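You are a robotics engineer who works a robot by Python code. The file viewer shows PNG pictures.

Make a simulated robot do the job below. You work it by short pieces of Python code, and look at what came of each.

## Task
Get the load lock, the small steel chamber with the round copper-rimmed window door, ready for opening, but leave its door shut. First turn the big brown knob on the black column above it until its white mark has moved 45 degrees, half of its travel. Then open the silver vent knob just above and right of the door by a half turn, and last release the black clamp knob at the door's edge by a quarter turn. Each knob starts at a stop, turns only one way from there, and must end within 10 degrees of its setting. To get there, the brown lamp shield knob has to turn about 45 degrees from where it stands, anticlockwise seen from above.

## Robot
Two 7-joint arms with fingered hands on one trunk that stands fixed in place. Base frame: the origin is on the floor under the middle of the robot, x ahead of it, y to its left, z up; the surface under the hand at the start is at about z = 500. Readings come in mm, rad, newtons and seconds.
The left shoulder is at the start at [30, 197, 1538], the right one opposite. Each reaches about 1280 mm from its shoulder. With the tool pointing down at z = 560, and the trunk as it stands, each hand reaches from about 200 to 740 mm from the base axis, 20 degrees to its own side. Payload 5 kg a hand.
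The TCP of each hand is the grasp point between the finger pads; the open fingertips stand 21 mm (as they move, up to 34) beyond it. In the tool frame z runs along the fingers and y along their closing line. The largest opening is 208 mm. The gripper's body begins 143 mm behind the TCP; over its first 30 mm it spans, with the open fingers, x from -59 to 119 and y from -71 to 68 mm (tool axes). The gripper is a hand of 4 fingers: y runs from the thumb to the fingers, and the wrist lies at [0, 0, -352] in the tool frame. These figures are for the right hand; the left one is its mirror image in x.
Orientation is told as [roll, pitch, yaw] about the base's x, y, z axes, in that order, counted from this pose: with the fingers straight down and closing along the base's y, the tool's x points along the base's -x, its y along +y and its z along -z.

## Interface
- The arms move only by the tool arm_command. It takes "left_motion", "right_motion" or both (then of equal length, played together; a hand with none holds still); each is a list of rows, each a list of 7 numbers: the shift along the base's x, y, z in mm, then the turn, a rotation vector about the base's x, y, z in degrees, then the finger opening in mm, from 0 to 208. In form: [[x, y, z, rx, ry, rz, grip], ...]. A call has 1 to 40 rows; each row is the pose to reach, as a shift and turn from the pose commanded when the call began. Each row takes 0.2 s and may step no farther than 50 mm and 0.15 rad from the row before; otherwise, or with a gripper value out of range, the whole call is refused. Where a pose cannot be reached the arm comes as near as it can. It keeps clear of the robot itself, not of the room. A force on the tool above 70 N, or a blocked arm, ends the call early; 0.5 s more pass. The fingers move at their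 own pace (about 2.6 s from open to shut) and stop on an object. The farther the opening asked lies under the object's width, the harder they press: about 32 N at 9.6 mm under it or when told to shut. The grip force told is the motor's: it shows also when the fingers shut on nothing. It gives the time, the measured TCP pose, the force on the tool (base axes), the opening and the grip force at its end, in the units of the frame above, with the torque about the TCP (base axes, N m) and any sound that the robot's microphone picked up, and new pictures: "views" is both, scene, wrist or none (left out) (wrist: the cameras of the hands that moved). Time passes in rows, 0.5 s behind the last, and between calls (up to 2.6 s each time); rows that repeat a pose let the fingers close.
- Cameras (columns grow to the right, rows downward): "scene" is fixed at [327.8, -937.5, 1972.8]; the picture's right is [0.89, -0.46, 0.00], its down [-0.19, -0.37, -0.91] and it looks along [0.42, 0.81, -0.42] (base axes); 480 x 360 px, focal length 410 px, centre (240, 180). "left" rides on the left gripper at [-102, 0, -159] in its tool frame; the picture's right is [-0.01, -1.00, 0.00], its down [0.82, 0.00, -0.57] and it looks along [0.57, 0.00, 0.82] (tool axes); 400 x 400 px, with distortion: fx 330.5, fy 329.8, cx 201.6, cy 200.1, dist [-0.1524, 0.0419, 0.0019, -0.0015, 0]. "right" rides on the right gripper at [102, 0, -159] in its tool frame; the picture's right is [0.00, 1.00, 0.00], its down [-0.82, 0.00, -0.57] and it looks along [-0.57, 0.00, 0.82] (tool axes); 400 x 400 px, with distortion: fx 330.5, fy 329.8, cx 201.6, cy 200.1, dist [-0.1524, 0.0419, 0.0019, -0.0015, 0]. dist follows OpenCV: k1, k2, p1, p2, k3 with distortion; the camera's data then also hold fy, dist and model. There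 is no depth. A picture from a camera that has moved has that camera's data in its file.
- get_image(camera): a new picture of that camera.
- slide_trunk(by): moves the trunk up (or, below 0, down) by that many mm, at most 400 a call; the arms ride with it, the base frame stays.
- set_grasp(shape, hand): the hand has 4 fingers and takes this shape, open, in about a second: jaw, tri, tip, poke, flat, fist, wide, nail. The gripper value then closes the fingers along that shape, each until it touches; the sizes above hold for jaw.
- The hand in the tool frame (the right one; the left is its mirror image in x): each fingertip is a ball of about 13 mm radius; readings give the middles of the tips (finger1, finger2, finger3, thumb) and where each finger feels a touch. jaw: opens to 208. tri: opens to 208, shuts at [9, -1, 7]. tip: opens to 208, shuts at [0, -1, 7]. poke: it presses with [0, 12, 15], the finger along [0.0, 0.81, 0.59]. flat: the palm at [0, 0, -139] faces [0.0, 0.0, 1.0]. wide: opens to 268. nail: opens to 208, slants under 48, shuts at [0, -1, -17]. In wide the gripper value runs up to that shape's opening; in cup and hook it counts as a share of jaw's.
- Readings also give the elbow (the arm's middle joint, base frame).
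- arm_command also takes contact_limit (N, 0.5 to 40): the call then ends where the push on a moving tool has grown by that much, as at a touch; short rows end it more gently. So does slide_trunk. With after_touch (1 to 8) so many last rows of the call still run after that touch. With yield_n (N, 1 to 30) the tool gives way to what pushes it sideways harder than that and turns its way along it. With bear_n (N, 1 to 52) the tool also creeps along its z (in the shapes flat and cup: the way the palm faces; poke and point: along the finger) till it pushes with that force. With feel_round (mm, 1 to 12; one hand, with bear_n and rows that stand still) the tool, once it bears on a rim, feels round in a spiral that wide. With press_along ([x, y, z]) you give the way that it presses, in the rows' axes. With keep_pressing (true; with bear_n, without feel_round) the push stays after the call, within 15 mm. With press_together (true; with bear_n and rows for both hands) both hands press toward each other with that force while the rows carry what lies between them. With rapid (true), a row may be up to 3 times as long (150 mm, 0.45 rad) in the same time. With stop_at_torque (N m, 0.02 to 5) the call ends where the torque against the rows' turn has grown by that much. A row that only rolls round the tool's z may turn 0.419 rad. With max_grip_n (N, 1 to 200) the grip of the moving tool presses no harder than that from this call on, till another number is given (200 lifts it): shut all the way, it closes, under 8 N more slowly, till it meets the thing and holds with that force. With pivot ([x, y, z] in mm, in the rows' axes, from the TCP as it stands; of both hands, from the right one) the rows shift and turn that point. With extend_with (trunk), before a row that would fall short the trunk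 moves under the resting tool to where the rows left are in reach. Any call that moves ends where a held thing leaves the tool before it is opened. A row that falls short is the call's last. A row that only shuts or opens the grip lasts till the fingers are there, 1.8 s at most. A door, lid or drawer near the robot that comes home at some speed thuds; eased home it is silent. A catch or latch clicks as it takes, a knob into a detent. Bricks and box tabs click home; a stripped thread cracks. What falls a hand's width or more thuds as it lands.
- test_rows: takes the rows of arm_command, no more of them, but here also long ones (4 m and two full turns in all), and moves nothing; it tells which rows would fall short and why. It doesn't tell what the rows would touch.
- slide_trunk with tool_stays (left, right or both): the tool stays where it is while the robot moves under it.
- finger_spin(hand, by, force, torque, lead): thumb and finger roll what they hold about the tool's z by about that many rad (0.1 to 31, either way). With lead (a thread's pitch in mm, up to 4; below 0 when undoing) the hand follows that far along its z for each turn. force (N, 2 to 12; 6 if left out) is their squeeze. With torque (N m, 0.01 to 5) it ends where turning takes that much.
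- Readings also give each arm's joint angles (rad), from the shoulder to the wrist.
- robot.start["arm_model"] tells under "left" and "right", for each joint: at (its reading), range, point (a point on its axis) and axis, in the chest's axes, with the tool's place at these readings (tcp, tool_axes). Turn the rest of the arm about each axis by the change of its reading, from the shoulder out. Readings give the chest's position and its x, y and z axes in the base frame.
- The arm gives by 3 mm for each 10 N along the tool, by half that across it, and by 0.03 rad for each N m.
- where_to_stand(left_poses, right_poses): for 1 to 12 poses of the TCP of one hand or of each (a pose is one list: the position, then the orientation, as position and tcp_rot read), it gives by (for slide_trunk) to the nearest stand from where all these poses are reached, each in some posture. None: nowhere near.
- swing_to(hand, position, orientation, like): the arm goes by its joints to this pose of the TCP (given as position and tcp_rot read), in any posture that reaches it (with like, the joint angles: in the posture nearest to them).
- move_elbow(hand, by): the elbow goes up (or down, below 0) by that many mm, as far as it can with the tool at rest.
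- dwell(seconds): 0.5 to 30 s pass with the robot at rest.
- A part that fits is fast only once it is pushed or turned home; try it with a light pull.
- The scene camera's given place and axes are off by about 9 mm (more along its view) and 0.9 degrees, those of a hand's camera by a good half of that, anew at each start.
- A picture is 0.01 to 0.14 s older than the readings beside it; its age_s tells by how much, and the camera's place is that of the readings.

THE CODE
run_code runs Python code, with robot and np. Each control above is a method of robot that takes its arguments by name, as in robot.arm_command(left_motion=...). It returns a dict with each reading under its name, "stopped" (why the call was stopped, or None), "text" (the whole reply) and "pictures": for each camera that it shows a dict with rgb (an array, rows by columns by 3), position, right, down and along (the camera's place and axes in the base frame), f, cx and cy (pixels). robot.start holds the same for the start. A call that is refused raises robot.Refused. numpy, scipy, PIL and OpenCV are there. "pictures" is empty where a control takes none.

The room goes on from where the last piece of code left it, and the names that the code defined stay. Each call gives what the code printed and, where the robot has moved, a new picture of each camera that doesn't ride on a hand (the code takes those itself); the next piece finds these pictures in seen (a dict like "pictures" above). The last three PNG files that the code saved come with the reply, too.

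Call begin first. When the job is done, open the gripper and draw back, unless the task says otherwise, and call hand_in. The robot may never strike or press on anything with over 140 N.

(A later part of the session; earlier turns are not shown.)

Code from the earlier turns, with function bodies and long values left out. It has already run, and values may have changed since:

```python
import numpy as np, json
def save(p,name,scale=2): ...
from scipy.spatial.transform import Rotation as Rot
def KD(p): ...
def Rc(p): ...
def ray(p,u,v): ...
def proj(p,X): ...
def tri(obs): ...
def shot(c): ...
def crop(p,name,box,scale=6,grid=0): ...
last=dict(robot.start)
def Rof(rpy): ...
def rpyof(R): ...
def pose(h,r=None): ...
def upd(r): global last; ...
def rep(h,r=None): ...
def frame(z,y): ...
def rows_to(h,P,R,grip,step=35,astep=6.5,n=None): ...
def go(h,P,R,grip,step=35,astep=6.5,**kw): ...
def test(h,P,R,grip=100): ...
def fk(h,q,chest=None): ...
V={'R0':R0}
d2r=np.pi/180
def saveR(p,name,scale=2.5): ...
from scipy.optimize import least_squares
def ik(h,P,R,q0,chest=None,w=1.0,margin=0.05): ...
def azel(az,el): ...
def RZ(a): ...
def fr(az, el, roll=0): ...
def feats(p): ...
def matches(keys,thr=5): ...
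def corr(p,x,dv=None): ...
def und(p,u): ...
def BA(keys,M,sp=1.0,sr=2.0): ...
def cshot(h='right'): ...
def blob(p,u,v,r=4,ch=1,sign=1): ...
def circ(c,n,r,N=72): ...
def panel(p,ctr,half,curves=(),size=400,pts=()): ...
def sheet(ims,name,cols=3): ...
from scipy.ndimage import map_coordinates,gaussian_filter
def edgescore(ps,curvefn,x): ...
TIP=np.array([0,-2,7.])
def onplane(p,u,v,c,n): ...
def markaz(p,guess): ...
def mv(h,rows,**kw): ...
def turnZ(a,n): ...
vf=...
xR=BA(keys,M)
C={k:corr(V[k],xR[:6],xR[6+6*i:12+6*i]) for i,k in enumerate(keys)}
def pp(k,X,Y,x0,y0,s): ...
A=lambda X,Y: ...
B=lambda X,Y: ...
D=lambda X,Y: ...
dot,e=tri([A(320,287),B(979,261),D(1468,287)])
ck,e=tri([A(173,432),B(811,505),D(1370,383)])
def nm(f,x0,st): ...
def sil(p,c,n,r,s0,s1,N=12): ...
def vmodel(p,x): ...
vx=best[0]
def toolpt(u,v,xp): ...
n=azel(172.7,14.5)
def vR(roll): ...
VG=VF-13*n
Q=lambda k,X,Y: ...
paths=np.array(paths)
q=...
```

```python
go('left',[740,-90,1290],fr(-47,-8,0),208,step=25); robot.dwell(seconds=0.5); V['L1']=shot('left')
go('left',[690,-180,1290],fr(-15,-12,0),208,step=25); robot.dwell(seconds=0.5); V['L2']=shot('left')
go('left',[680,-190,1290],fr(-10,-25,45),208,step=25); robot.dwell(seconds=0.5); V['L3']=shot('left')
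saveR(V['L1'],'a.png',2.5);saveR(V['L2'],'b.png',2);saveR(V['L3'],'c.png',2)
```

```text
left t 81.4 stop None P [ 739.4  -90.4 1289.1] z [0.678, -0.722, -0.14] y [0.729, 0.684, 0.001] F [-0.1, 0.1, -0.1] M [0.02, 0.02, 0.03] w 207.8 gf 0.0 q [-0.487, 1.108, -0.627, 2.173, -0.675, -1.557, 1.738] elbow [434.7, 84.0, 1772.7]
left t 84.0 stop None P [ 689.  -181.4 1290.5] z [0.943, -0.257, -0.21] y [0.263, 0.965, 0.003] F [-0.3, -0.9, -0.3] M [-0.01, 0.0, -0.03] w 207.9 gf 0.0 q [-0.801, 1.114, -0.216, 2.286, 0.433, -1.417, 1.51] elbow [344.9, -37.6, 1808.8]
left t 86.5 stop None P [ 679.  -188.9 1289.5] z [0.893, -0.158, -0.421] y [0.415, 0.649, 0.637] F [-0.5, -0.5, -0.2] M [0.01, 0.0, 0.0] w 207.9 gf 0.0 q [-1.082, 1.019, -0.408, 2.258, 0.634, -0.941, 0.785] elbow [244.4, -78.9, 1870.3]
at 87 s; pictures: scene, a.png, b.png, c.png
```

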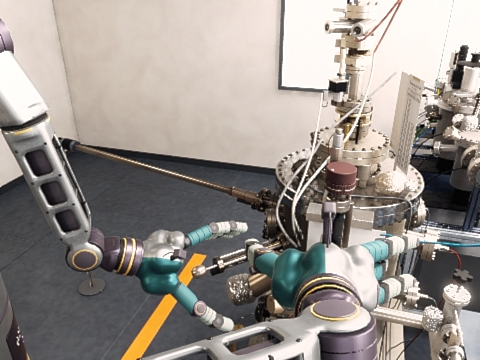

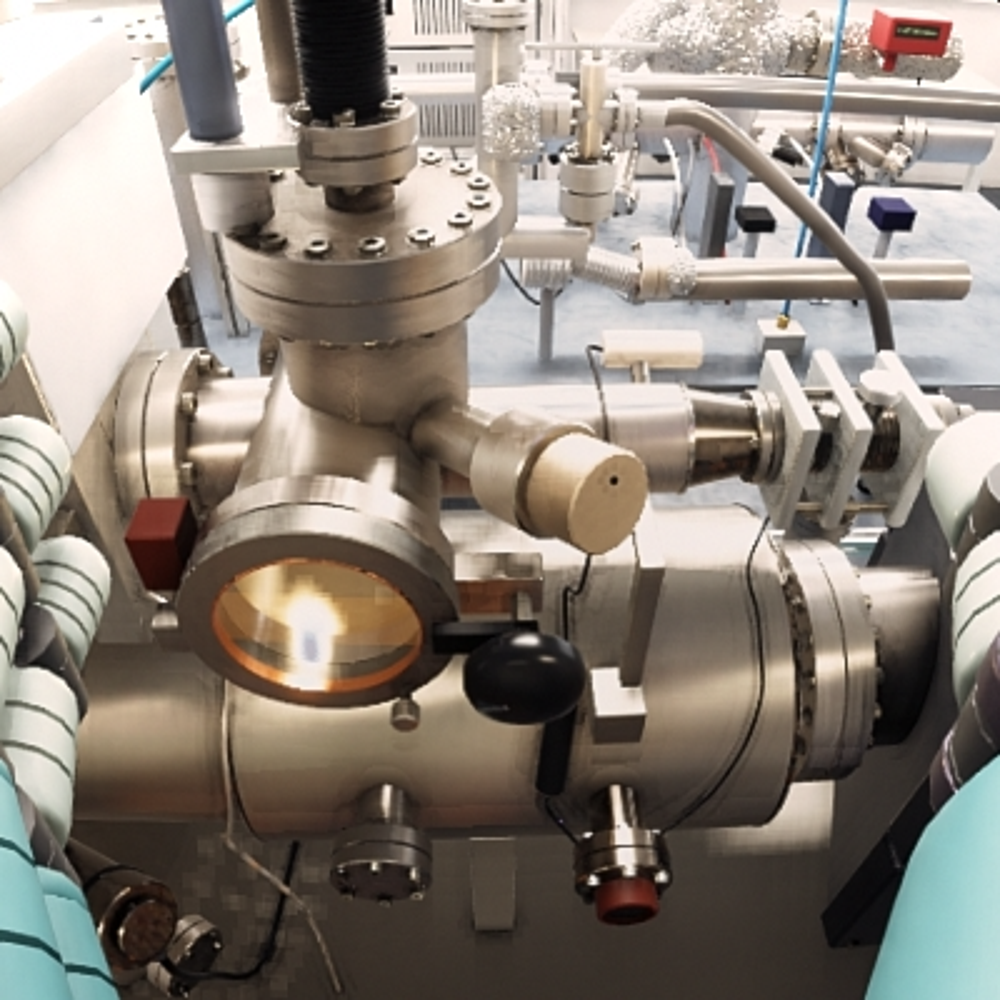

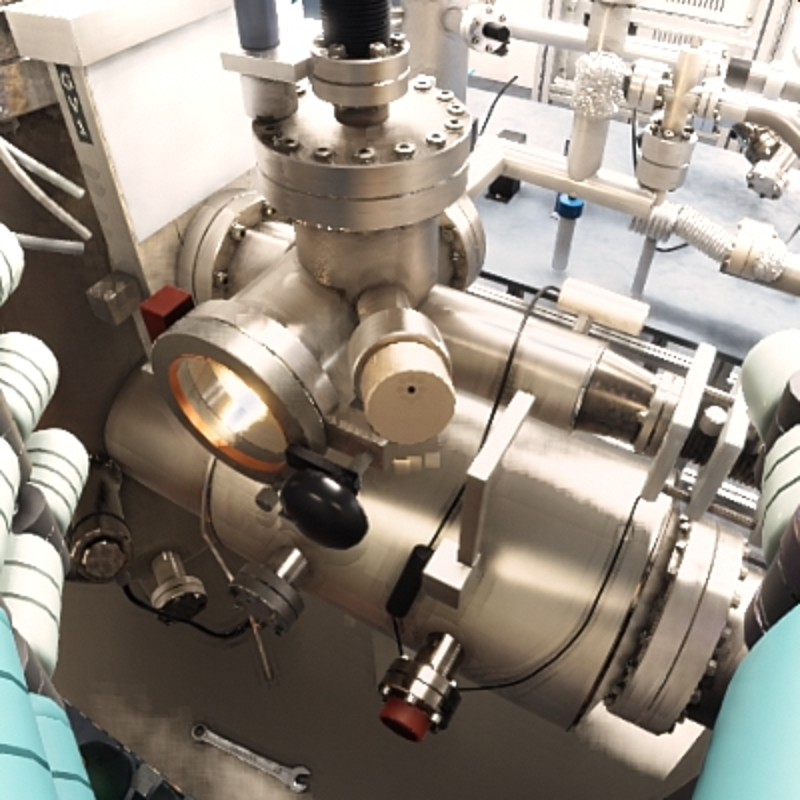

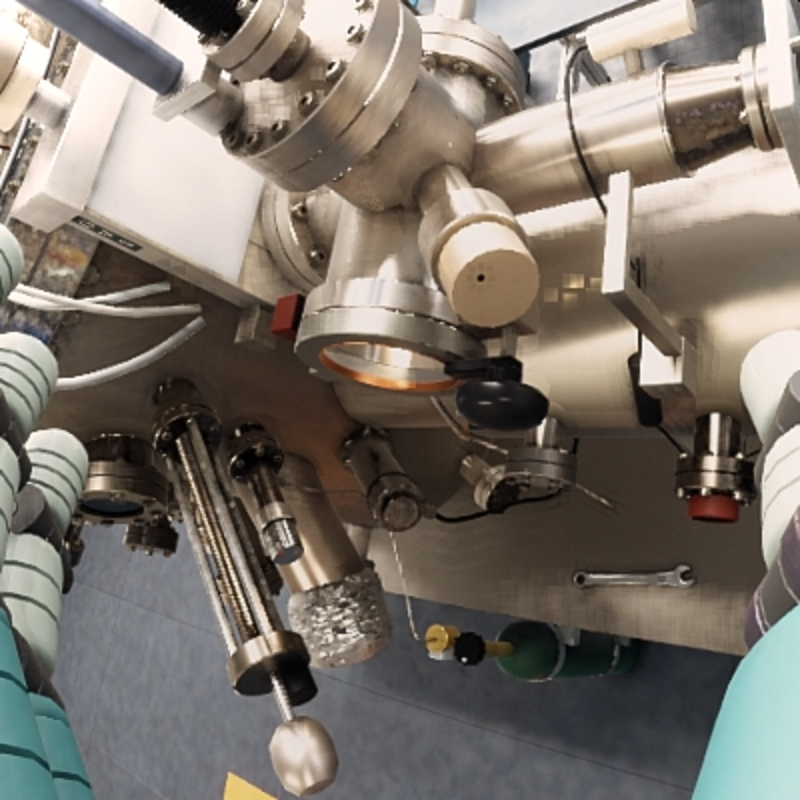

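```python
go('left',[680,-190,1290],fr(-10,-22,-25),208,step=25); robot.dwell(seconds=0.5); V['L4']=shot('left')
def BA2(keys,M,sp=1.0,sr=2.0):
    ia=np.array([keys.index(m[0]) for m in M]); ib=np.array([keys.index(m[1]) for m in M])
    xa=np.array([und(V[m[0]],m[2]) for m in M]); xb=np.array([und(V[m[1]],m[3]) for m in M])
    def cams(x): return [corr(V[k],x[:6] if k[0]=='R' else x[6:12],x[12+6*i:18+6*i]) for i,k in enumerate(keys)]
    def f(x,raw=False):
        C=cams(x)
        Rs=np.array([Rc(c) for c in C]); Ps=np.array([c['position'] for c in C])
        da=np.einsum('nij,ni->nj',Rs[ia],xa); db=np.einsum('nij,ni->nj',Rs[ib],xb); t=Ps[ib]-Ps[ia]
        e=np.einsum('ni,ni->n',np.cross(da,db),t)
        ga=np.einsum('nij,nj->ni',Rs[ia],np.cross(db,t))[:,:2]; gb=np.einsum('nij,nj->ni',Rs[ib],np.cross(t,da))[:,:2]
        e=330*e/np.sqrt((ga**2).sum(1)+(gb**2).sum(1))
        if raw: return e
        e=e/0.3; e=np.sign(e)*np.sqrt(2*np.log1p(e*e/2))
        pv=x[12:].reshape(-1,6)/np.array([sp]*3+[sr]*3)
        return np.r_[e,x[:3]/4,x[3:6]/7,x[6:9]/4,x[9:12]/7,pv.ravel()]
    x0=np.zeros(12+6*len(keys)); x0[:6]=xR[:6]
    s=least_squares(f,x0,max_nfev=40)
    cov=np.linalg.inv(s.jac.T@s.jac)
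    print('mounts',s.x[:12],'sd',np.sqrt(np.diag(cov))[:12],'med err',np.median(abs(f(s.x,True))))
    print(s.x[12:].reshape(-1,6)[-8:])
    return s.x,dict(zip(keys,cams(s.x)))
keys=['R%d'%i for i in range(13)]+['L%d'%i for i in range(5)]
import io,contextlib
with contextlib.redirect_stdout(io.StringIO()): M=matches(keys,thr=6)
print(len(M),sum(m[1][0]=='L' and m[0][0]=='R' for m in M),sum(m[0][0]=='L' for m in M))
xx,C=BA2(keys,M); xR=xx[:6]; xL=xx[6:12]
ps=[C[k] for k in ['R10','R11','R12','L0','L1','L2','L3','L4','R7']]
x,f=nm(lambda x:sum(edgescore([p],lambda x:vmodel(p,x),x) for p in ps),vx,[.7,.7,.7,1,1,.5,1,1]); print(np.round(x,1),f); vx=x
sheet([panel(C[k],vf+[30,0,-5],75,[vmodel(C[k],vx)],size=500,pts=[vx[:3],dot]) for k in ['R11','L0','L1','L2','L3','L4']],'b.png')
```

```text
left t 90.3 stop None P [ 681.7 -190.1 1289. ] z [0.914, -0.16, -0.373] y [0.002, 0.921, -0.389] F [0.4, -0.3, 0.1] M [-0.01, 0.01, 0.02] w 207.9 gf 0.1 q [-0.764, 0.997, -0.075, 2.255, 0.648, -1.203, 1.752] elbow [340.2, 0.1, 1848.0]
4441 778 436
mounts [ 1.5  0.5 -3.4  2.6  3.9  9.4  0.6 -2.   3.3 -5.8  0.9 -1.3] sd [0.3 0.3 1.  0.6 0.6 1.2 0.7 0.7 1.  1.2 1.2 1.4] med err 0.3552246598229782
[[-1.3 -0.8 -0.  -1.   0.6  1.8]
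 [-1.4  1.2 -0.1 -0.5  0.1  2.6]
 [ 0.8  0.   1.1 -0.1  0.3  1.4]
 [-0.6  0.2 -0.6  1.6  0.5  0.1]
 [-0.6  0.5  0.6 -0.3  0.7 -2.3]
 [ 0.1 -0.1  1.2 -1.  -0.7  2.1]
 [ 0.8  0.5 -0.3 -0.1  0.4  0.5]
 [ 0.6 -0.4 -0.8 -0.7 -0.7 -0.6]]
[ 789.  -214.4 1166.7  173.    13.8   24.    29.    17.8] -56.038941018267906
at 91 s; pictures: scene, b.png
```

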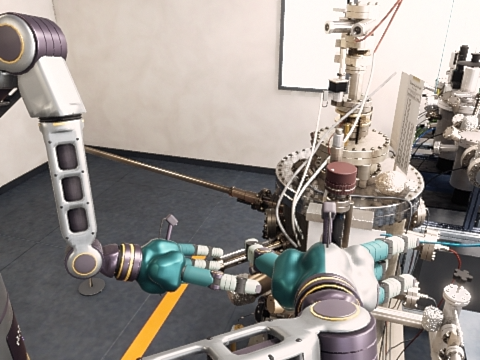

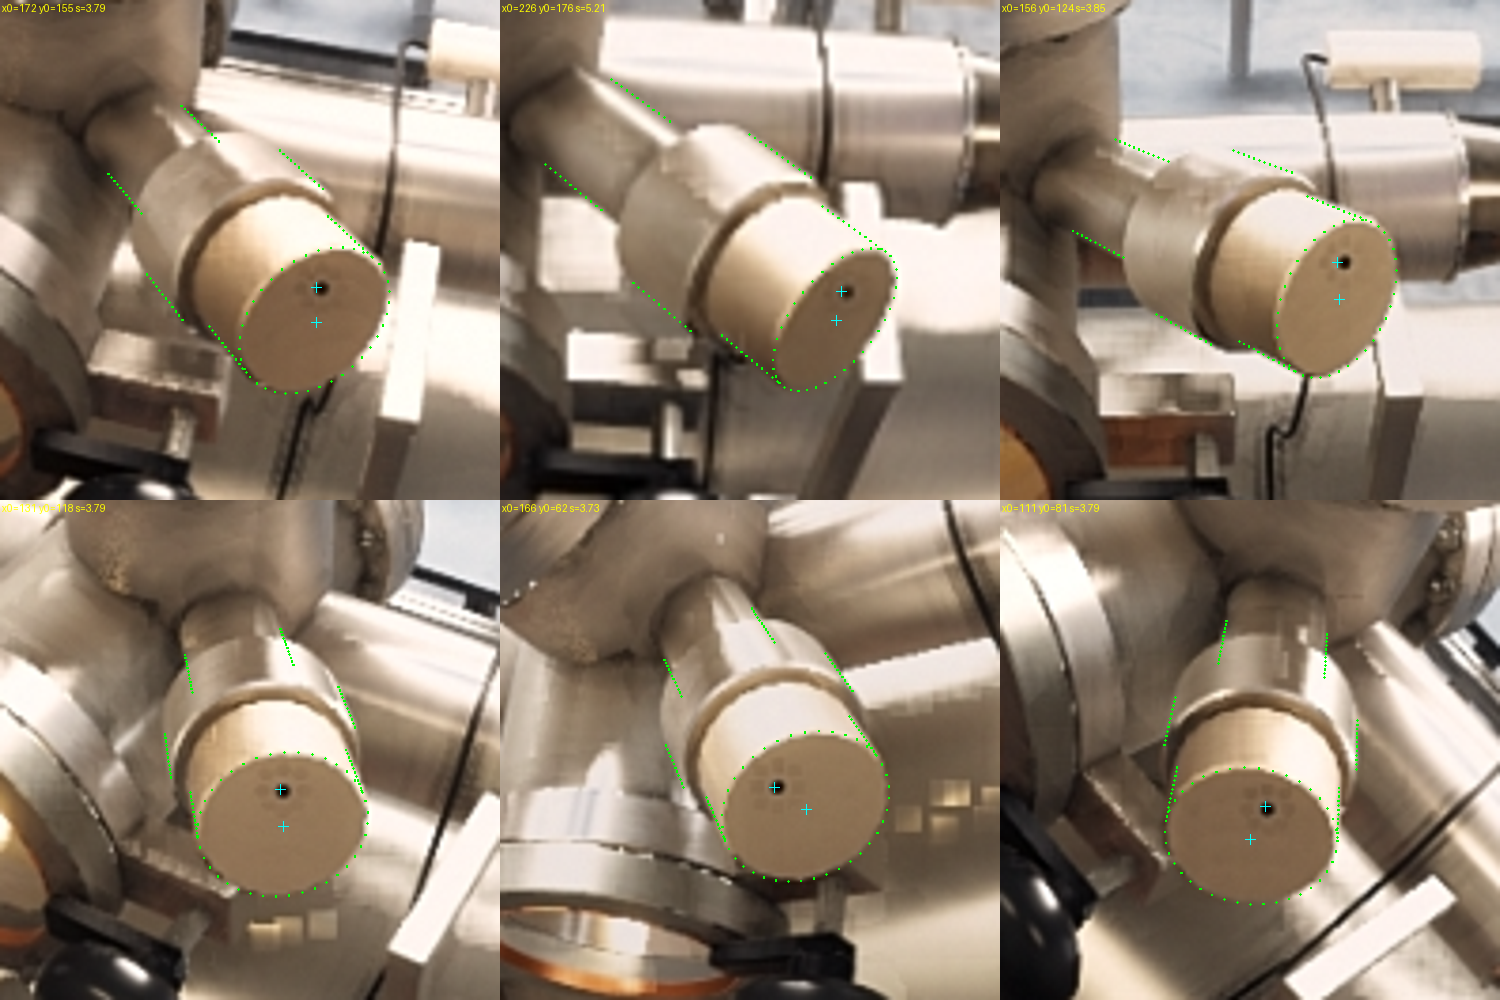

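```python
VF=vx[:3].copy(); n=azel(173,14)
dobs=[(C[k],*blob(C[k],*proj(C[k],dot+[-1,-1,0])[0],r=4,sign=-1)) for k in ['R10','R11','R12','L0','L1','L2','L3','L4']]
dot,e=tri(dobs); lv=np.cross(n,[0,0,1.]); lv/=np.linalg.norm(lv); uv=np.cross(lv,n)
print(lv*100,uv*100,dot,e,'n,l,u',(dot-VF)@n,(dot-VF)@lv,(dot-VF)@uv)
DN=(dot-VF)@n; DR=np.hypot((dot-VF)@lv,(dot-VF)@uv)
def ventfit(p):
    x,f=nm(lambda x:edgescore([p],lambda x:circ(VF+x[0]*lv+x[1]*uv+x[2]*n,n,23.6,60),x),[0,0,0],[1,1,1]); return VF+x[0]*lv+x[1]*uv+x[2]*n,x
def dotang(p,guess):
    c,x=ventfit(p); best=None
    a=gaussian_filter(np.asarray(p['rgb']).astype(float).mean(2),1.0)
    angs=np.arange(guess-60,guess+60,2.); X=c+DN*n+DR*(np.outer(np.cos(angs*d2r),uv)+np.outer(np.sin(angs*d2r),lv))
    q=proj(p,X); i=np.argmin(map_coordinates(a,[q[:,1],q[:,0]],order=1))
    u,v=blob(p,*q[i],r=6,sign=-1); m=onplane(p,u,v,c+DN*n,n)-c
    return round(float(np.degrees(np.arctan2(m@lv,m@uv))),1),round(float(np.hypot(m@lv,m@uv)),1),x
print([dotang(C[k],0) for k in ['L1','L2','L3','L4','R10']])
upd(robot.set_grasp(shape='tip',hand='left'))
VG=VF-14*n
def VR(roll): return fr(-7,-14,roll)
go('left',VG-VR(45)@TIP+100*n+[0,0,40],VR(45),70,step=20)
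go('left',VG-VR(45)@TIP+55*n,VR(45),70,step=12,contact_limit=6)
print(last['left_fingertips'])
p=cshot('left'); print(dotang(p,0)); saveR(p,'a.png',2)
p2=cshot('right'); saveR(p2,'b.png',2)
```

```text
[12.2 99.3 -0. ] [24.  -2.9 97. ] [ 788.8 -214.2 1181.3] [0.3, 0.1, 0.6, 0.2, 0.4, 0.1, 0.3, 0.3] n,l,u 3.725898848222613 0.23309421689842208 14.093048758764125
[(-2.5, 14.0, array([1.2, 0.4, 0.8])), (0.7, 14.3, array([-0.7, -4.1, -6.1])), (0.4, 14.2, array([ 0.8, -3.4, -4.9])), (1.7, 14.2, array([-1.3, -4.7, -6.4])), (0.1, 14.4, array([ 0.3, -1.2, -1.3]))]
left t 94.3 stop None P [ 697.7 -202.5 1231.7] z [0.964, -0.121, -0.238] y [0.255, 0.681, 0.687] F [0.6, -0.9, -0.1] M [-0.01, 0.02, 0.02] w 74.3 gf 3.3 q [-1.075, 1.318, -0.382, 2.117, 0.74, -1.213, 0.899] elbow [271.2, -163.0, 1751.8]
left t 97.5 stop None P [ 745.1 -206.7 1179.2] z [0.964, -0.119, -0.24] y [0.254, 0.681, 0.686] F [0.2, 0.8, 0.5] M [0.01, 0.0, -0.02] w 70.1 gf 0.0 q [-0.993, 1.426, -0.394, 1.97, 0.702, -1.189, 0.894] elbow [305.9, -163.9, 1700.9]
[[-37.0, 163.1, -19.9], [0.0, 47.6, 7.6], [36.3, 164.3, -20.1], [0.0, -50.2, 6.5]]
(-2.1, 14.2, array([ 0.2, -0.1,  0.8]))
at 97 s; pictures: scene, a.png, b.png
```

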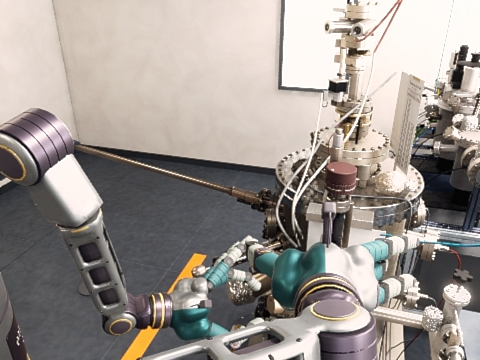

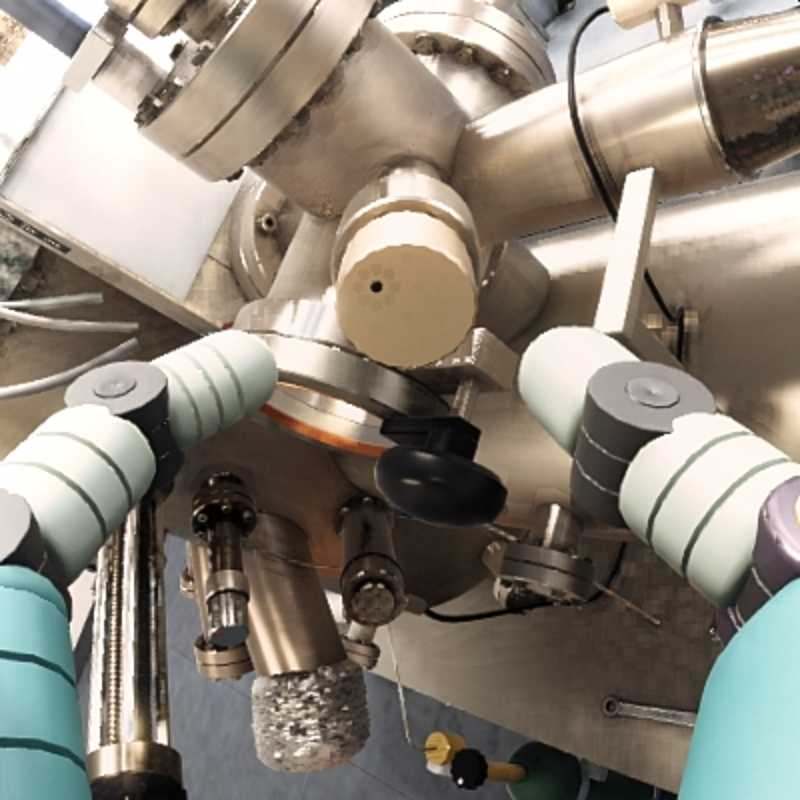

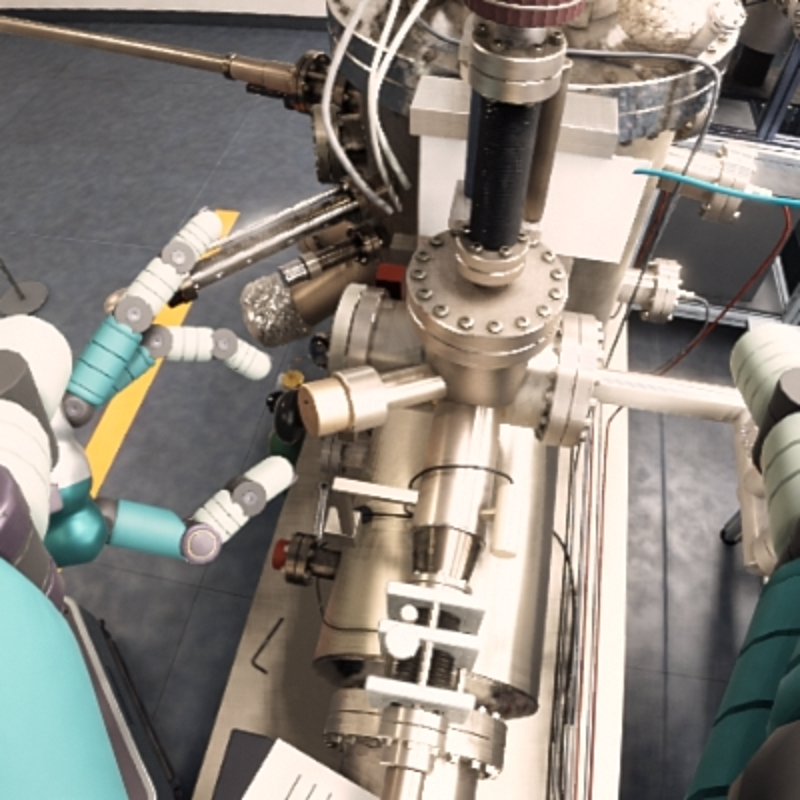

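```python
def ventfit(p):
    x,f=nm(lambda x:edgescore([p],lambda x:circ(VF+x[0]*lv+x[1]*uv,n,x[2],60),x),[0,0,23.6],[1,1,.5]); return VF+x[0]*lv+x[1]*uv,x
print(dotang(p,0))
go('left',VG-VR(45)@TIP,VR(45),70,step=8,contact_limit=5)
p=cshot('left'); print(dotang(p,0)); P,R=pose('left'); c,_=ventfit(p); print('knob face in tool',R.T@(c-P))
saveR(p,'a.png',2)
p2=cshot('right'); panel(p2,VF,130,size=800).save('b.png')
```

```text
(-1.1, 13.8, array([ 0.3,  0.2, 23.3]))
left t 100.0 stop None P [ 795.3 -214.  1167. ] z [0.961, -0.119, -0.249] y [0.262, 0.677, 0.688] F [0.7, 0.5, 0.8] M [0.01, -0.04, 0.01] w 70.1 gf 0.1 q [-0.944, 1.456, -0.424, 1.845, 0.674, -1.105, 0.853] elbow [326.9, -155.0, 1682.9]
(-1.2, 14.0, array([-0.8, -0.3, 23.6]))
knob face in tool [ 0.1 -2.9 -5.9]
at 100 s; pictures: scene, a.png, b.png
```

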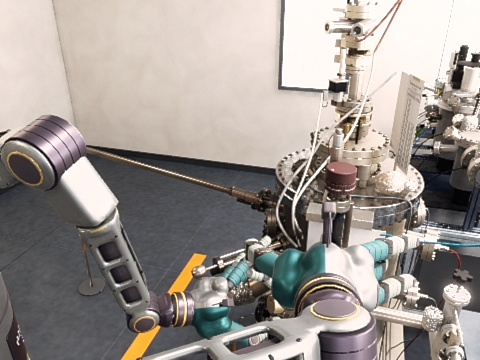

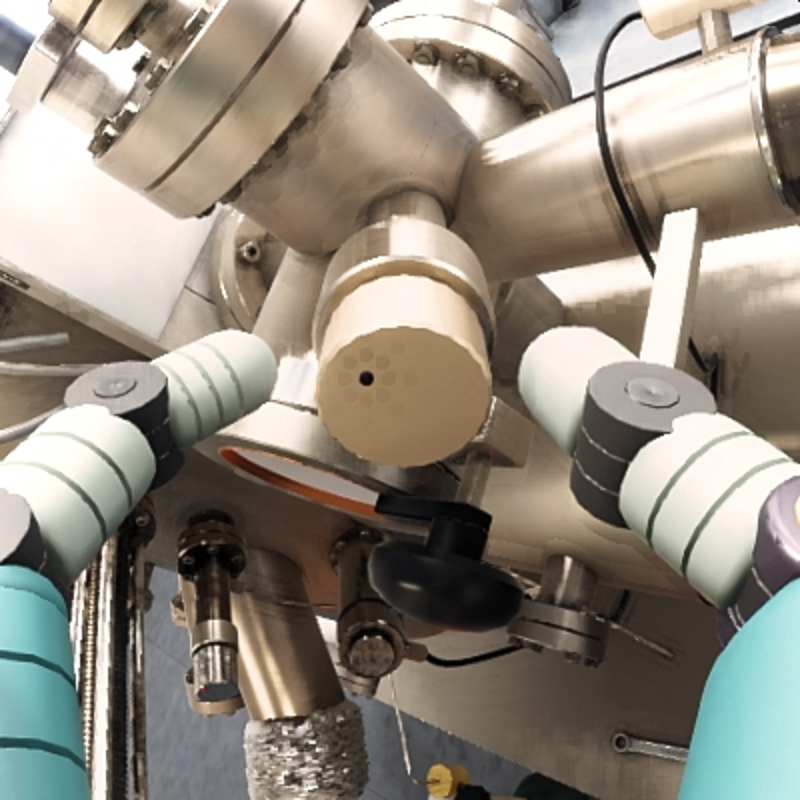

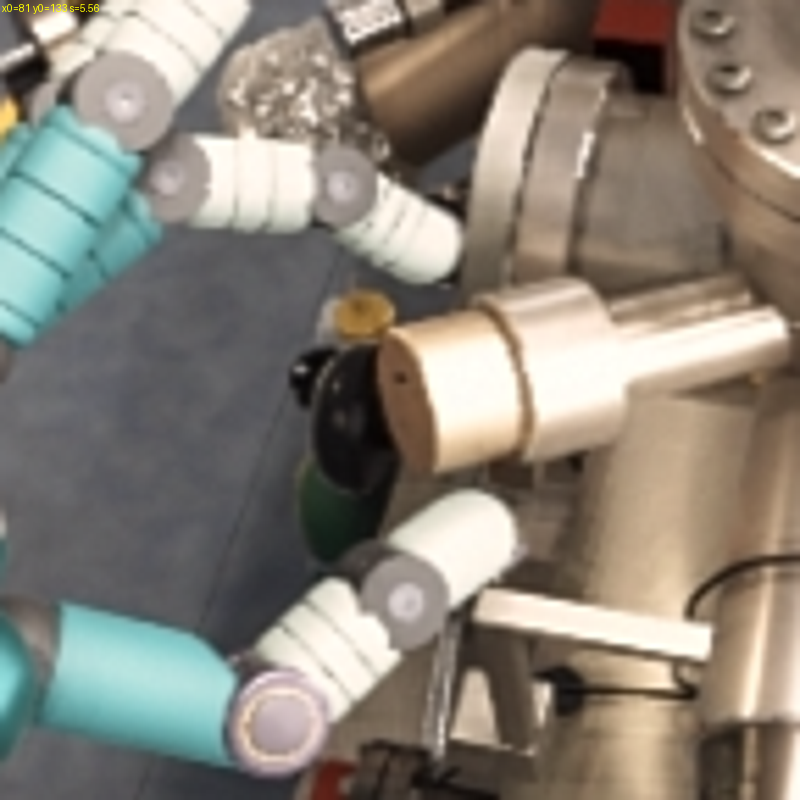

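```python
P,R=pose('left'); d=-1.6*R[:,1]
mv('left',[[*d,0,0,0,58]]*2)
r=mv('left',[[0,0,0,0,0,0,28]]*5,max_grip_n=20); print(r.get('left_touch'),r['left_fingertips'],r.get('left_mean force'))
def sounds(r): return [l for l in r['text'].split('\n') if any(w in l.lower() for w in('sound','stop','click','hiss','heard','thud'))]
def turnax(h,axis,piv_tool,a,N,grip,**kw):
    P,R=pose(h); piv=R@np.array(piv_tool,float)
    r=mv(h,[[0,0,0,*(axis*a*(i+1)/N),grip] for i in range(N)],pivot=piv.tolist(),**kw)
    print('touch',r.get(h+'_touch'),'Maxis',round(float(np.array(r[h+'_moment'])@axis),3),sounds(r)); return r
p=cshot('left'); print(dotang(p,0))
r=turnax('left',n,[0,-1.2,7],12,8,28,stop_at_torque=0.3)
p=cshot('left'); print(dotang(p,10)); saveR(p,'a.png',2)
```

```text
left t 100.8 stop None P [ 794.8 -214.4 1164.5] z [0.961, -0.119, -0.251] y [0.263, 0.677, 0.687] F [0.5, 0.4, 0.3] M [-0.02, -0.04, 0.02] w 56.7 gf 0.1 q [-0.944, 1.457, -0.424, 1.843, 0.674, -1.105, 0.855] elbow [326.9, -152.7, 1681.9]
left t 102.5 stop None P [ 796.  -216.  1164.9] z [0.961, -0.119, -0.25] y [0.263, 0.675, 0.689] F [1.3, 0.3, 0.9] M [-0.03, -0.05, 0.04] w 43.0 gf 20.0 q [-0.944, 1.457, -0.424, 1.841, 0.675, -1.105, 0.853] elbow [326.9, -152.7, 1681.9]
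[None, [0.2, 23.2, 7.9], None, [0.2, -24.5, 4.6]] [[-36.8, 127.3, 5.1], [0.2, 32.8, 7.6], [36.7, 126.8, 5.4], [0.2, -35.6, 4.8]] [0.65, -0.18, 0.0]
(-1.1, 13.8, array([ 1.9, -0.5, 23.6]))
left t 104.5 stop None P [ 796.  -216.1 1164.7] z [0.961, -0.12, -0.25] y [0.239, 0.816, 0.527] F [0.3, -1.7, 0.8] M [0.03, -0.04, 0.1] w 43.0 gf 20.2 q [-0.894, 1.438, -0.372, 1.841, 0.656, -1.14, 1.018] elbow [343.0, -136.2, 1685.8]
touch [None, [0.0, 22.8, 8.0], None, [-0.5, -24.0, 5.5]] Maxis -0.009 []
(11.1, 13.9, array([ 0.5, -1.5, 23.5]))
at 105 s; pictures: scene, a.png
```

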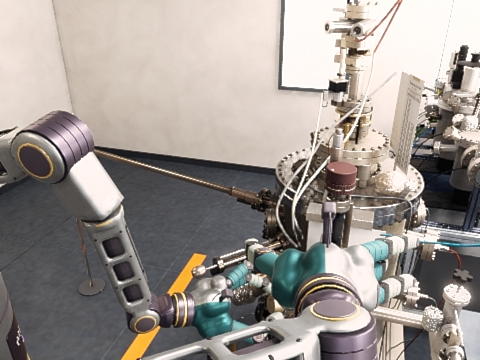

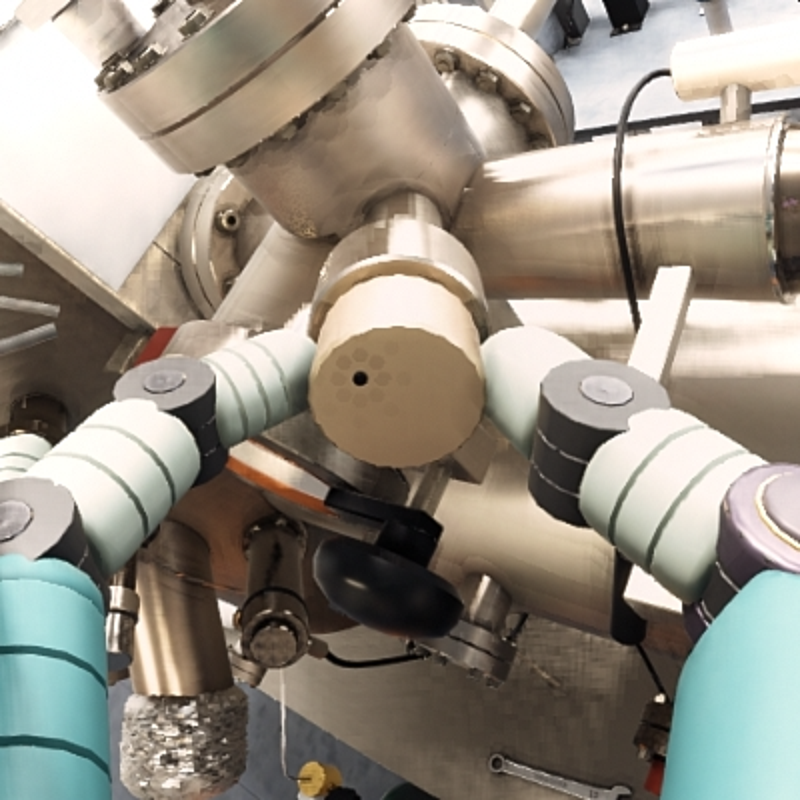

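```python
r=turnax('left',n,[0,-1.0,7],33,11,28,stop_at_torque=0.4)
p=cshot('left'); print(dotang(p,45)); saveR(p,'a.png',2)
p2=cshot('right'); panel(p2,VF,180,size=800).save('b.png')
P,R=pose('left')
for a in (0,15):
    Ra=Rot.from_rotvec(n*a*d2r).as_matrix()@R
    print(a,[round(float(np.linalg.norm(P+Ra@np.array(t)-ck)),1) for t in r['left_fingertips']+[[0,52,-21],[37,110,-25]]])
```

```text
left t 107.0 stop None P [ 795.9 -216.2 1164.6] z [0.961, -0.111, -0.252] y [0.116, 0.993, 0.005] F [0.4, -3.7, 0.0] M [0.03, 0.11, 0.04] w 42.8 gf 20.2 q [-0.742, 1.388, -0.215, 1.841, 0.602, -1.234, 1.436] elbow [389.9, -85.7, 1688.2]
touch [None, [-0.4, 23.9, 7.6], None, [-0.2, -24.1, 5.1]] Maxis -0.006 []
(43.9, 14.0, array([-0.7, -1.8, 23.6]))
0 [130.1, 75.2, 78.0, 115.5, 76.4, 71.7]
15 [107.1, 67.5, 56.0, 120.6, 64.0, 51.7]
at 107 s; pictures: scene, a.png, b.png
```

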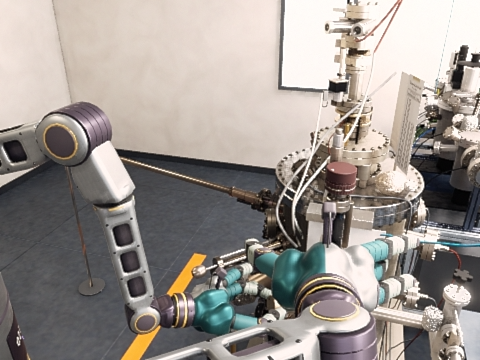

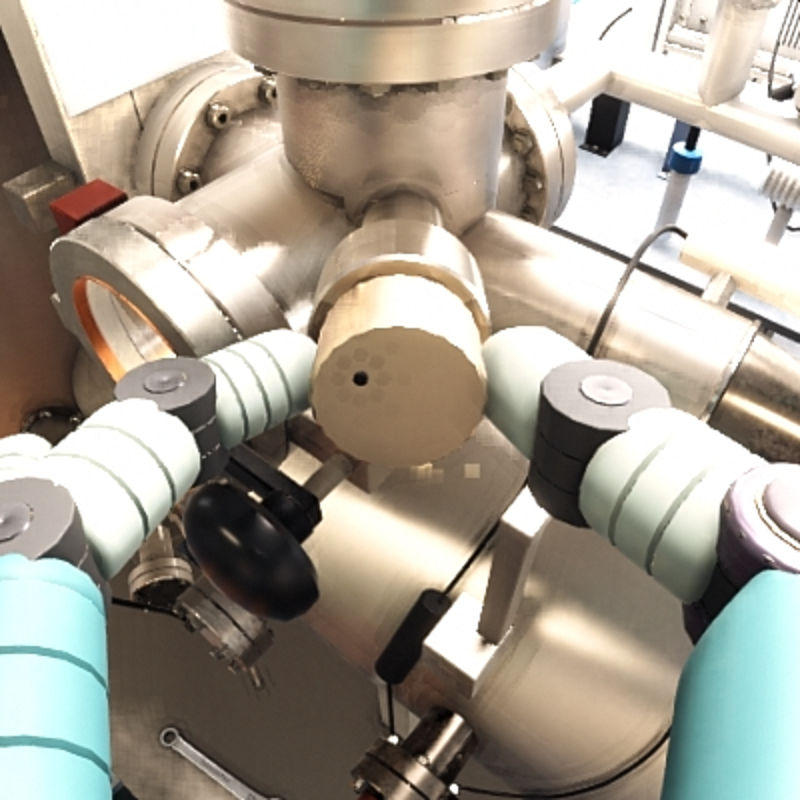

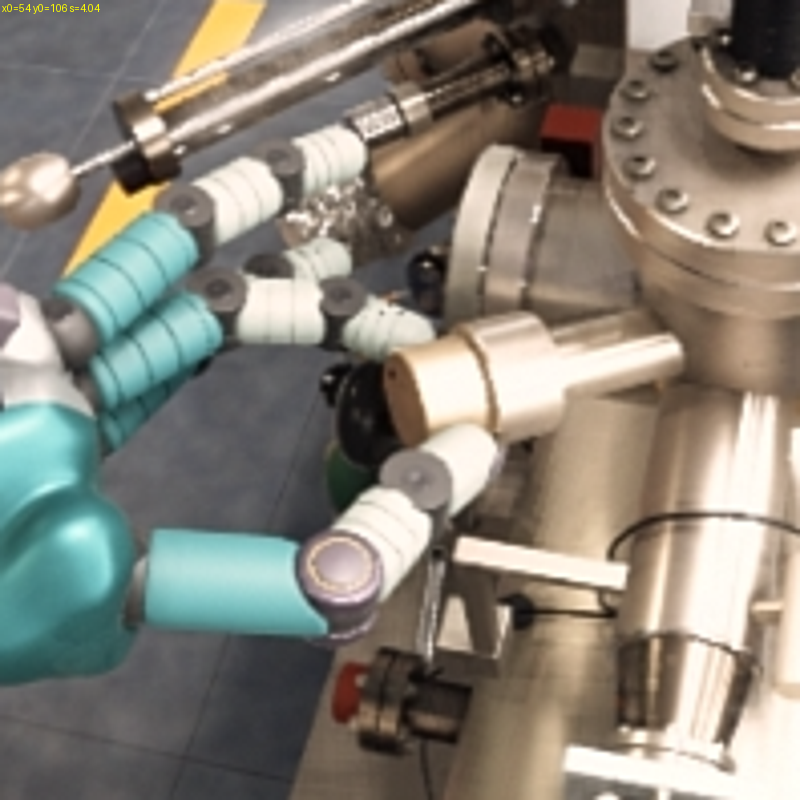

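```python
def regrip(back,guess):
    mv('left',[[0,-0.5,0,0,0,0,68]]*2)
    p=cshot('left'); print('after opening',dotang(p,guess))
    r=turnax('left',n,[0,-1.0,7],-back,9,68,contact_limit=5)
    if r['stopped']: return False
    p=cshot('left'); a=dotang(p,guess); P,R=pose('left'); c,_=ventfit(p); k=R.T@(c-P); print('before pinch',a,'face in tool',k)
    d=R@np.array([np.clip(k[0],-2,2),np.clip(k[1]+1.2,-2,2),0])*0.7
    mv('left',[[*d,0,0,0,58]]*2)
    r=mv('left',[[0,0,0,0,0,0,28]]*5,max_grip_n=20); print(r.get('left_touch'),r.get('left_mean force'))
    return np.linalg.norm(r['left_contact_force'])<8
for g in (45,90):
    if not regrip(45,g): break
    r=turnax('left',n,[0,-1.0,7],45,15,28,stop_at_torque=0.4)
    p=cshot('left'); print('DOT',dotang(p,g+45))
    if r['stopped']: break
saveR(p,'a.png',2)
```

```text
left t 108.5 stop None P [ 793.8 -216.4 1165.4] z [0.962, -0.114, -0.246] y [0.118, 0.993, 0.002] F [0.2, 0.0, -0.1] M [-0.02, 0.0, -0.01] w 67.4 gf 0.0 q [-0.742, 1.393, -0.215, 1.841, 0.597, -1.244, 1.443] elbow [390.7, -87.9, 1685.6]
after opening (44.7, 14.0, array([-0.7, -1.7, 23.4]))
left t 111.0 stop None P [ 795.6 -215.1 1164.8] z [0.962, -0.114, -0.25] y [0.259, 0.679, 0.687] F [-0.5, -0.5, -0.4] M [-0.01, -0.01, 0.02] w 67.8 gf 0.0 q [-0.942, 1.459, -0.419, 1.84, 0.681, -1.107, 0.85] elbow [325.6, -150.1, 1681.2]
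touch None Maxis 0.013 []
before pinch (43.3, 13.7, array([ 0.1, -1.1, 23.6])) face in tool [ 0.7 -0.6 -6.9]
left t 112.1 stop None P [ 796.1 -214.7 1164.6] z [0.962, -0.112, -0.25] y [0.258, 0.679, 0.687] F [0.0, -0.3, 0.6] M [0.01, 0.03, 0.02] w 57.6 gf 0.1 q [-0.942, 1.459, -0.419, 1.838, 0.682, -1.105, 0.85] elbow [327.7, -152.0, 1680.7]
left t 114.2 stop None P [ 795.7 -215.3 1165.1] z [0.962, -0.112, -0.25] y [0.258, 0.679, 0.687] F [2.1, -0.4, 0.3] M [0.01, -0.01, 0.02] w 44.9 gf 20.2 q [-0.941, 1.459, -0.419, 1.838, 0.681, -1.105, 0.85] elbow [327.7, -152.0, 1680.7]
[None, [-1.4, 23.9, 8.7], None, [0.0, -25.4, 4.7]] [0.85, -0.09, -0.01]
left t 117.6 stop None P [ 795.6 -215.7 1164.5] z [0.96, -0.118, -0.252] y [0.121, 0.993, -0.003] F [1.5, -1.5, 1.7] M [-0.01, -0.1, -0.03] w 44.0 gf 20.0 q [-0.731, 1.391, -0.208, 1.84, 0.592, -1.243, 1.44] elbow [393.6, -84.0, 1687.6]
touch [None, [-1.2, 23.8, 7.3], None, [0.6, -24.5, 4.8]] Maxis -0.009 []
DOT (87.5, 13.8, array([-0.9, -1.1, 23.7]))
left t 119.1 stop None P [ 795.1 -216.  1164.5] z [0.96, -0.122, -0.251] y [0.125, 0.992, -0.003] F [-0.2, 0.4, 0.5] M [-0.03, 0.02, -0.01] w 67.4 gf 0.0 q [-0.731, 1.391, -0.208, 1.841, 0.588, -1.244, 1.442] elbow [393.6, -84.0, 1687.6]
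after opening (88.7, 13.9, array([ 0.1, -1.8, 23.6]))
left t 121.4 stop None P [ 795.  -215.2 1166.7] z [0.961, -0.12, -0.25] y [0.263, 0.678, 0.686] F [-0.1, 0.1, 0.2] M [0.01, 0.01, 0.01] w 67.5 gf 0.1 q [-0.946, 1.457, -0.424, 1.845, 0.672, -1.105, 0.86] elbow [325.2, -153.9, 1681.2]
touch None Maxis -0.006 []
before pinch (88.6, 13.5, array([ 1. ,  0.4, 23.5])) face in tool [ 1.6 -0.1 -5.9]
left t 122.1 stop None P [ 795.7 -213.7 1164.6] z [0.961, -0.118, -0.251] y [0.263, 0.681, 0.684] F [-0.6, 0.4, -0.5] M [0.01, -0.05, 0.01] w 54.9 gf 0.1 q [-0.942, 1.457, -0.424, 1.845, 0.672, -1.107, 0.864] elbow [325.9, -152.1, 1681.6]
left t 124.0 stop None P [ 796.3 -212.9 1164.2] z [0.961, -0.117, -0.25] y [0.261, 0.681, 0.684] F [2.5, -1.4, 0.4] M [0.02, -0.02, 0.02] w 43.1 gf 20.6 q [-0.942, 1.459, -0.424, 1.841, 0.674, -1.107, 0.864] elbow [326.8, -155.1, 1681.3]
[None, [0.1, 23.6, 8.1], None, [0.2, -24.0, 5.1]] [1.27, -0.62, 0.02]
left t 127.3 stop None P [ 795.3 -215.2 1164. ] z [0.962, -0.118, -0.247] y [0.122, 0.993, 0.001] F [1.5, -3.9, -0.5] M [0.06, -0.03, 0.06] w 43.2 gf 19.7 q [-0.738, 1.391, -0.213, 1.841, 0.595, -1.244, 1.442] elbow [389.3, -85.3, 1683.9]
touch [None, [0.2, 22.6, 8.1], None, [0.3, -24.3, 5.5]] Maxis -0.047 []
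DOT (132.8, 13.7, array([ 0.2, -2.4, 23.8]))
at 127 s; pictures: scene, a.png
```

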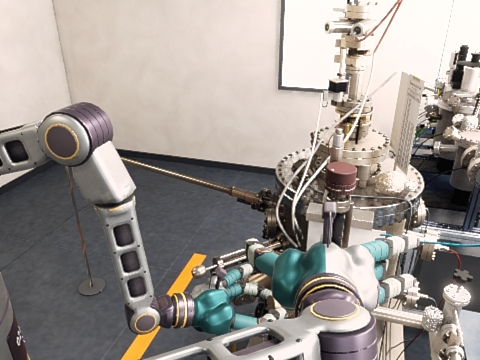

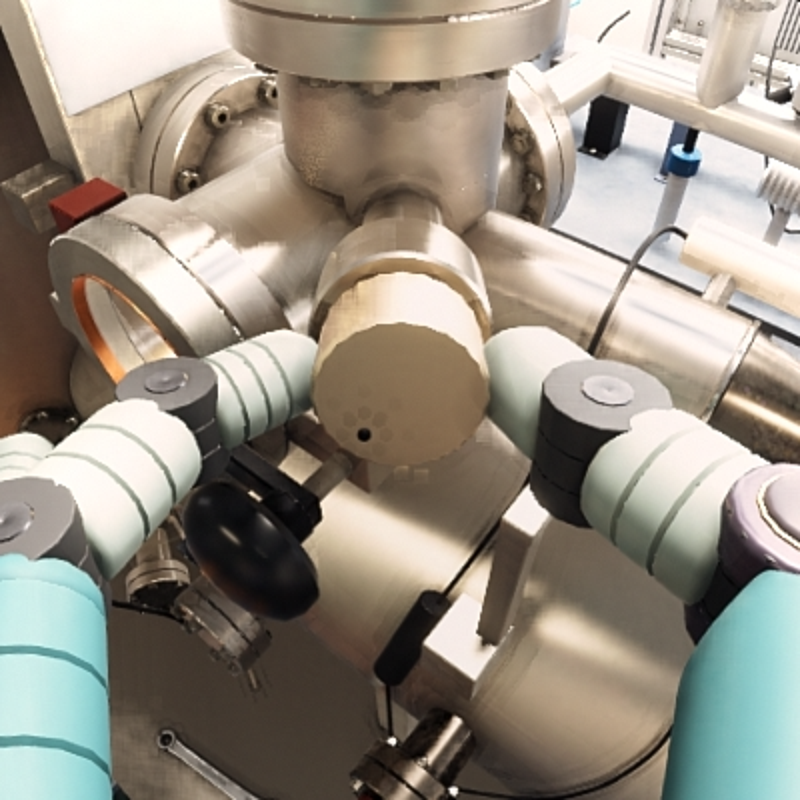

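```python
if regrip(45,133):
    r=turnax('left',n,[0,-1.0,7],36,12,28,stop_at_torque=0.3)
    p=cshot('left'); a=dotang(p,170); print('DOT',a)
    if not r['stopped']:
        rest=float(np.clip(179-(a[0]%360),0,12))
        r=turnax('left',n,[0,-1.0,7],rest,8,28,stop_at_torque=0.25)
        p=cshot('left'); print('DOT',dotang(p,180))
saveR(p,'a.png',2)
```

```text
left t 130.1 stop None P [ 795.2 -215.1 1162.8] z [0.962, -0.118, -0.248] y [0.122, 0.993, -0.0] F [-0.4, 0.3, -0.3] M [0.01, 0.01, 0.0] w 67.9 gf 0.1 q [-0.738, 1.391, -0.213, 1.843, 0.592, -1.244, 1.443] elbow [389.3, -85.3, 1683.9]
after opening (132.8, 13.7, array([-0.4, -2. , 23.8]))
left t 132.3 stop None P [ 794.9 -213.8 1165.3] z [0.96, -0.118, -0.253] y [0.264, 0.678, 0.686] F [-0.4, 0.0, 1.0] M [0.01, 0.08, -0.03] w 67.9 gf 0.1 q [-0.941, 1.456, -0.421, 1.845, 0.67, -1.105, 0.857] elbow [326.2, -149.2, 1683.6]
touch None Maxis -0.007 []
before pinch (133.3, 13.3, array([ 1.7,  0.3, 23.5])) face in tool [ 0.1  0.4 -5.9]
left t 133.2 stop None P [ 796.4 -214.2 1166.2] z [0.961, -0.112, -0.252] y [0.259, 0.683, 0.683] F [-0.7, 0.6, -0.5] M [0.02, 0.01, 0.01] w 57.5 gf 0.1 q [-0.939, 1.454, -0.421, 1.841, 0.672, -1.103, 0.857] elbow [329.0, -152.7, 1680.9]
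left t 135.0 stop None P [ 796.8 -215.3 1165.7] z [0.96, -0.117, -0.253] y [0.262, 0.683, 0.682] F [2.2, -0.2, 0.1] M [-0.01, 0.02, 0.03] w 42.8 gf 20.4 q [-0.939, 1.456, -0.421, 1.841, 0.674, -1.103, 0.857] elbow [329.0, -152.7, 1680.9]
[None, [-2.4, 25.0, 7.7], None, [-1.1, -25.9, 5.7]] [0.4, 0.12, -0.26]
left t 137.8 stop None P [ 796.8 -214.1 1164.7] z [0.961, -0.114, -0.25] y [0.156, 0.975, 0.155] F [2.3, -2.4, 0.2] M [0.04, 0.06, 0.02] w 42.8 gf 20.3 q [-0.773, 1.393, -0.25, 1.847, 0.609, -1.218, 1.314] elbow [378.9, -95.7, 1689.6]
touch [None, [-2.4, 23.5, 7.6], None, [-1.0, -26.6, 5.7]] Maxis -0.027 []
DOT (169.4, 13.7, array([-1.3, -2.6, 23.7]))
left t 139.8 stop None P [ 796.8 -214.3 1164.4] z [0.96, -0.122, -0.253] y [0.123, 0.992, -0.014] F [-0.4, -2.1, -1.2] M [0.06, 0.06, -0.02] w 42.8 gf 19.8 q [-0.728, 1.384, -0.206, 1.847, 0.583, -1.243, 1.45] elbow [394.0, -80.7, 1688.3]
touch [None, [-2.1, 22.8, 7.7], None, [-1.5, -26.1, 4.5]] Maxis -0.056 []
DOT (178.7, 13.4, array([-0.4, -2.2, 23.7]))
at 140 s; pictures: scene, a.png
```

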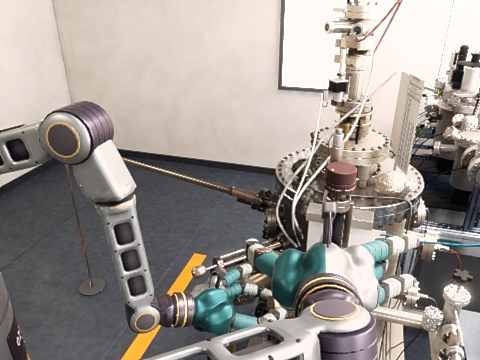

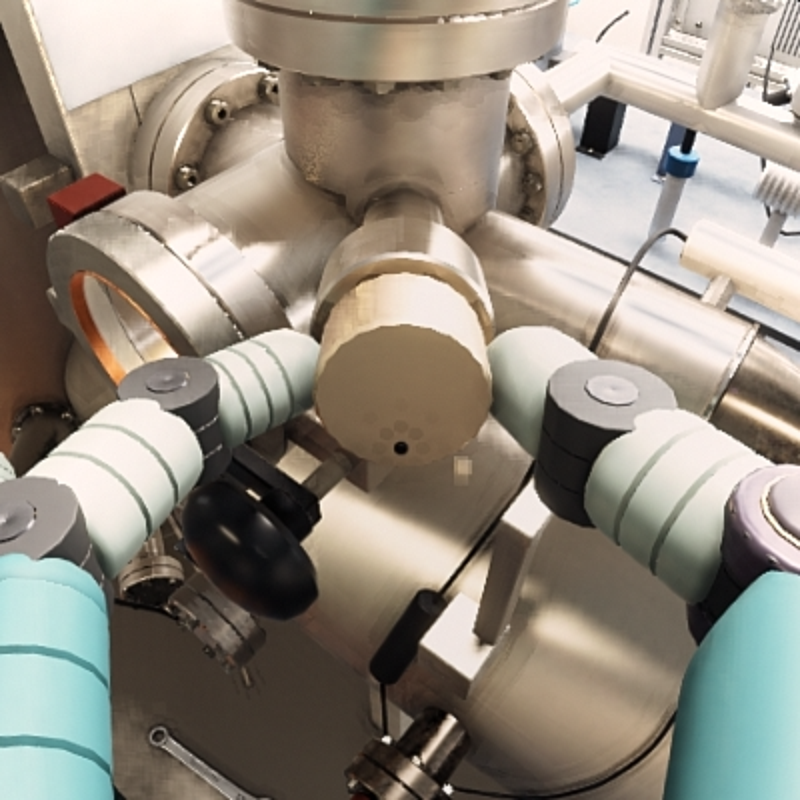

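```python
r=mv('left',[[0,0,0,0,0,0,72]]*2); print(sounds(r))
r=mv('left',[[*(n*10*(i+1)),0,0,0,72] for i in range(8)],contact_limit=6); print(sounds(r))
p=cshot('left'); print('DOT',dotang(p,180)); C['L5']=p
# door ring
Q=lambda k,X,Y,s=2.5:(C[k],X/s-.5,Y/s-.5)
dc,e=tri([Q('L1',316,625),Q('R11',354,643),Q('L2',226,416,2),Q('R10',320,557),Q('L3',390,365,2)]); print(dc,e)
ps=[C[k] for k in ['R10','R11','L0','L1','L2','L3','L4']]
dx,f=nm(lambda x:edgescore(ps,lambda x:np.vstack([circ(x[:3],azel(x[3],x[4]),x[5]),circ(x[:3],azel(x[3],x[4]),x[6])]),x),[*dc,130,0,47,62],[1,1,1,2,2,1,1]);print(dx,f)
def ell(p,c,n,a,b,N=48):
    n=np.array(n); e1=np.cross(n,[0,0,1.]); e1/=np.linalg.norm(e1); e2=np.cross(n,e1)
    T=np.column_stack([e1*a,e2*a,n*b]); o=np.linalg.solve(T,p['position']-c); L=np.linalg.norm(o)
    return c+circ(o/L**2,o,np.sqrt(1-1/L**2),N)@T.T
ps=[C[k] for k in ['R10','R11','R12','L0','L1','L2','L3','L4','L5']]
cx,f=nm(lambda x:sum(edgescore([p],lambda x:ell(p,x[:3],azel(x[3],x[4]),x[5],x[6]),x) for p in ps),[*ck,dx[3],0,27,12],[1,1,1,2,2,1,1]);print(cx,f)
wb,e=tri([Q('L3',304,757,2),Q('R2',948,254),(C['R0'],326,110),(C['R7'],37,225)]);print('wobble ball',wb,e)
print('wobble collar',tri([Q('L3',270,665,2),Q('R2',903,305),(C['R7'],63,212)]))
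sheet([panel(C[k],ck+[20,10,0],80,[ell(C[k],cx[:3],azel(cx[3],cx[4]),cx[5],cx[6]),circ(dx[:3],azel(dx[3],dx[4]),dx[5]),circ(dx[:3],azel(dx[3],dx[4]),dx[6])],size=500,pts=[cx[:3]-azel(cx[3],cx[4])*s for s in(0,30,60)]) for k in ['R11','R12','L1','L2','L3','L5']],'b.png')
```

```text
left t 141.4 stop None P [ 796.  -213.5 1165.3] z [0.96, -0.125, -0.252] y [0.126, 0.992, -0.015] F [-0.2, -0.2, -0.8] M [-0.02, -0.02, -0.03] w 70.8 gf 0.0 q [-0.728, 1.384, -0.208, 1.848, 0.579, -1.244, 1.452] elbow [390.4, -80.1, 1688.7]
[]
left t 145.1 stop None P [ 719.3 -204.4 1184.4] z [0.96, -0.123, -0.252] y [0.124, 0.992, -0.014] F [-0.4, -0.1, -0.3] M [-0.01, 0.03, 0.03] w 70.9 gf 0.1 q [-0.789, 1.335, -0.164, 2.033, 0.634, -1.367, 1.499] elbow [368.4, -89.1, 1715.9]
[]
DOT (178.2, 13.3, array([ 0.3, -1.5, 23.2]))
[ 883.7 -112.3 1093.2] [1.1, 1.6, 3.1, 1.4, 1.7]
[ 881.3 -114.7 1094.6  132.7   -1.9   47.9   67. ] -34.95321389236163
[ 789.2 -160.4 1091.1  136.     0.3   29.2   14.7] -56.840985230816685
wobble ball [ 698.5   89.9 1092.5] [1.1, 0.4, 3.6, 2.9]
wobble collar (array([ 769.5,   91.2, 1093.5]), [0.6, 1.7, 1.1])
at 145 s; pictures: scene, b.png
```

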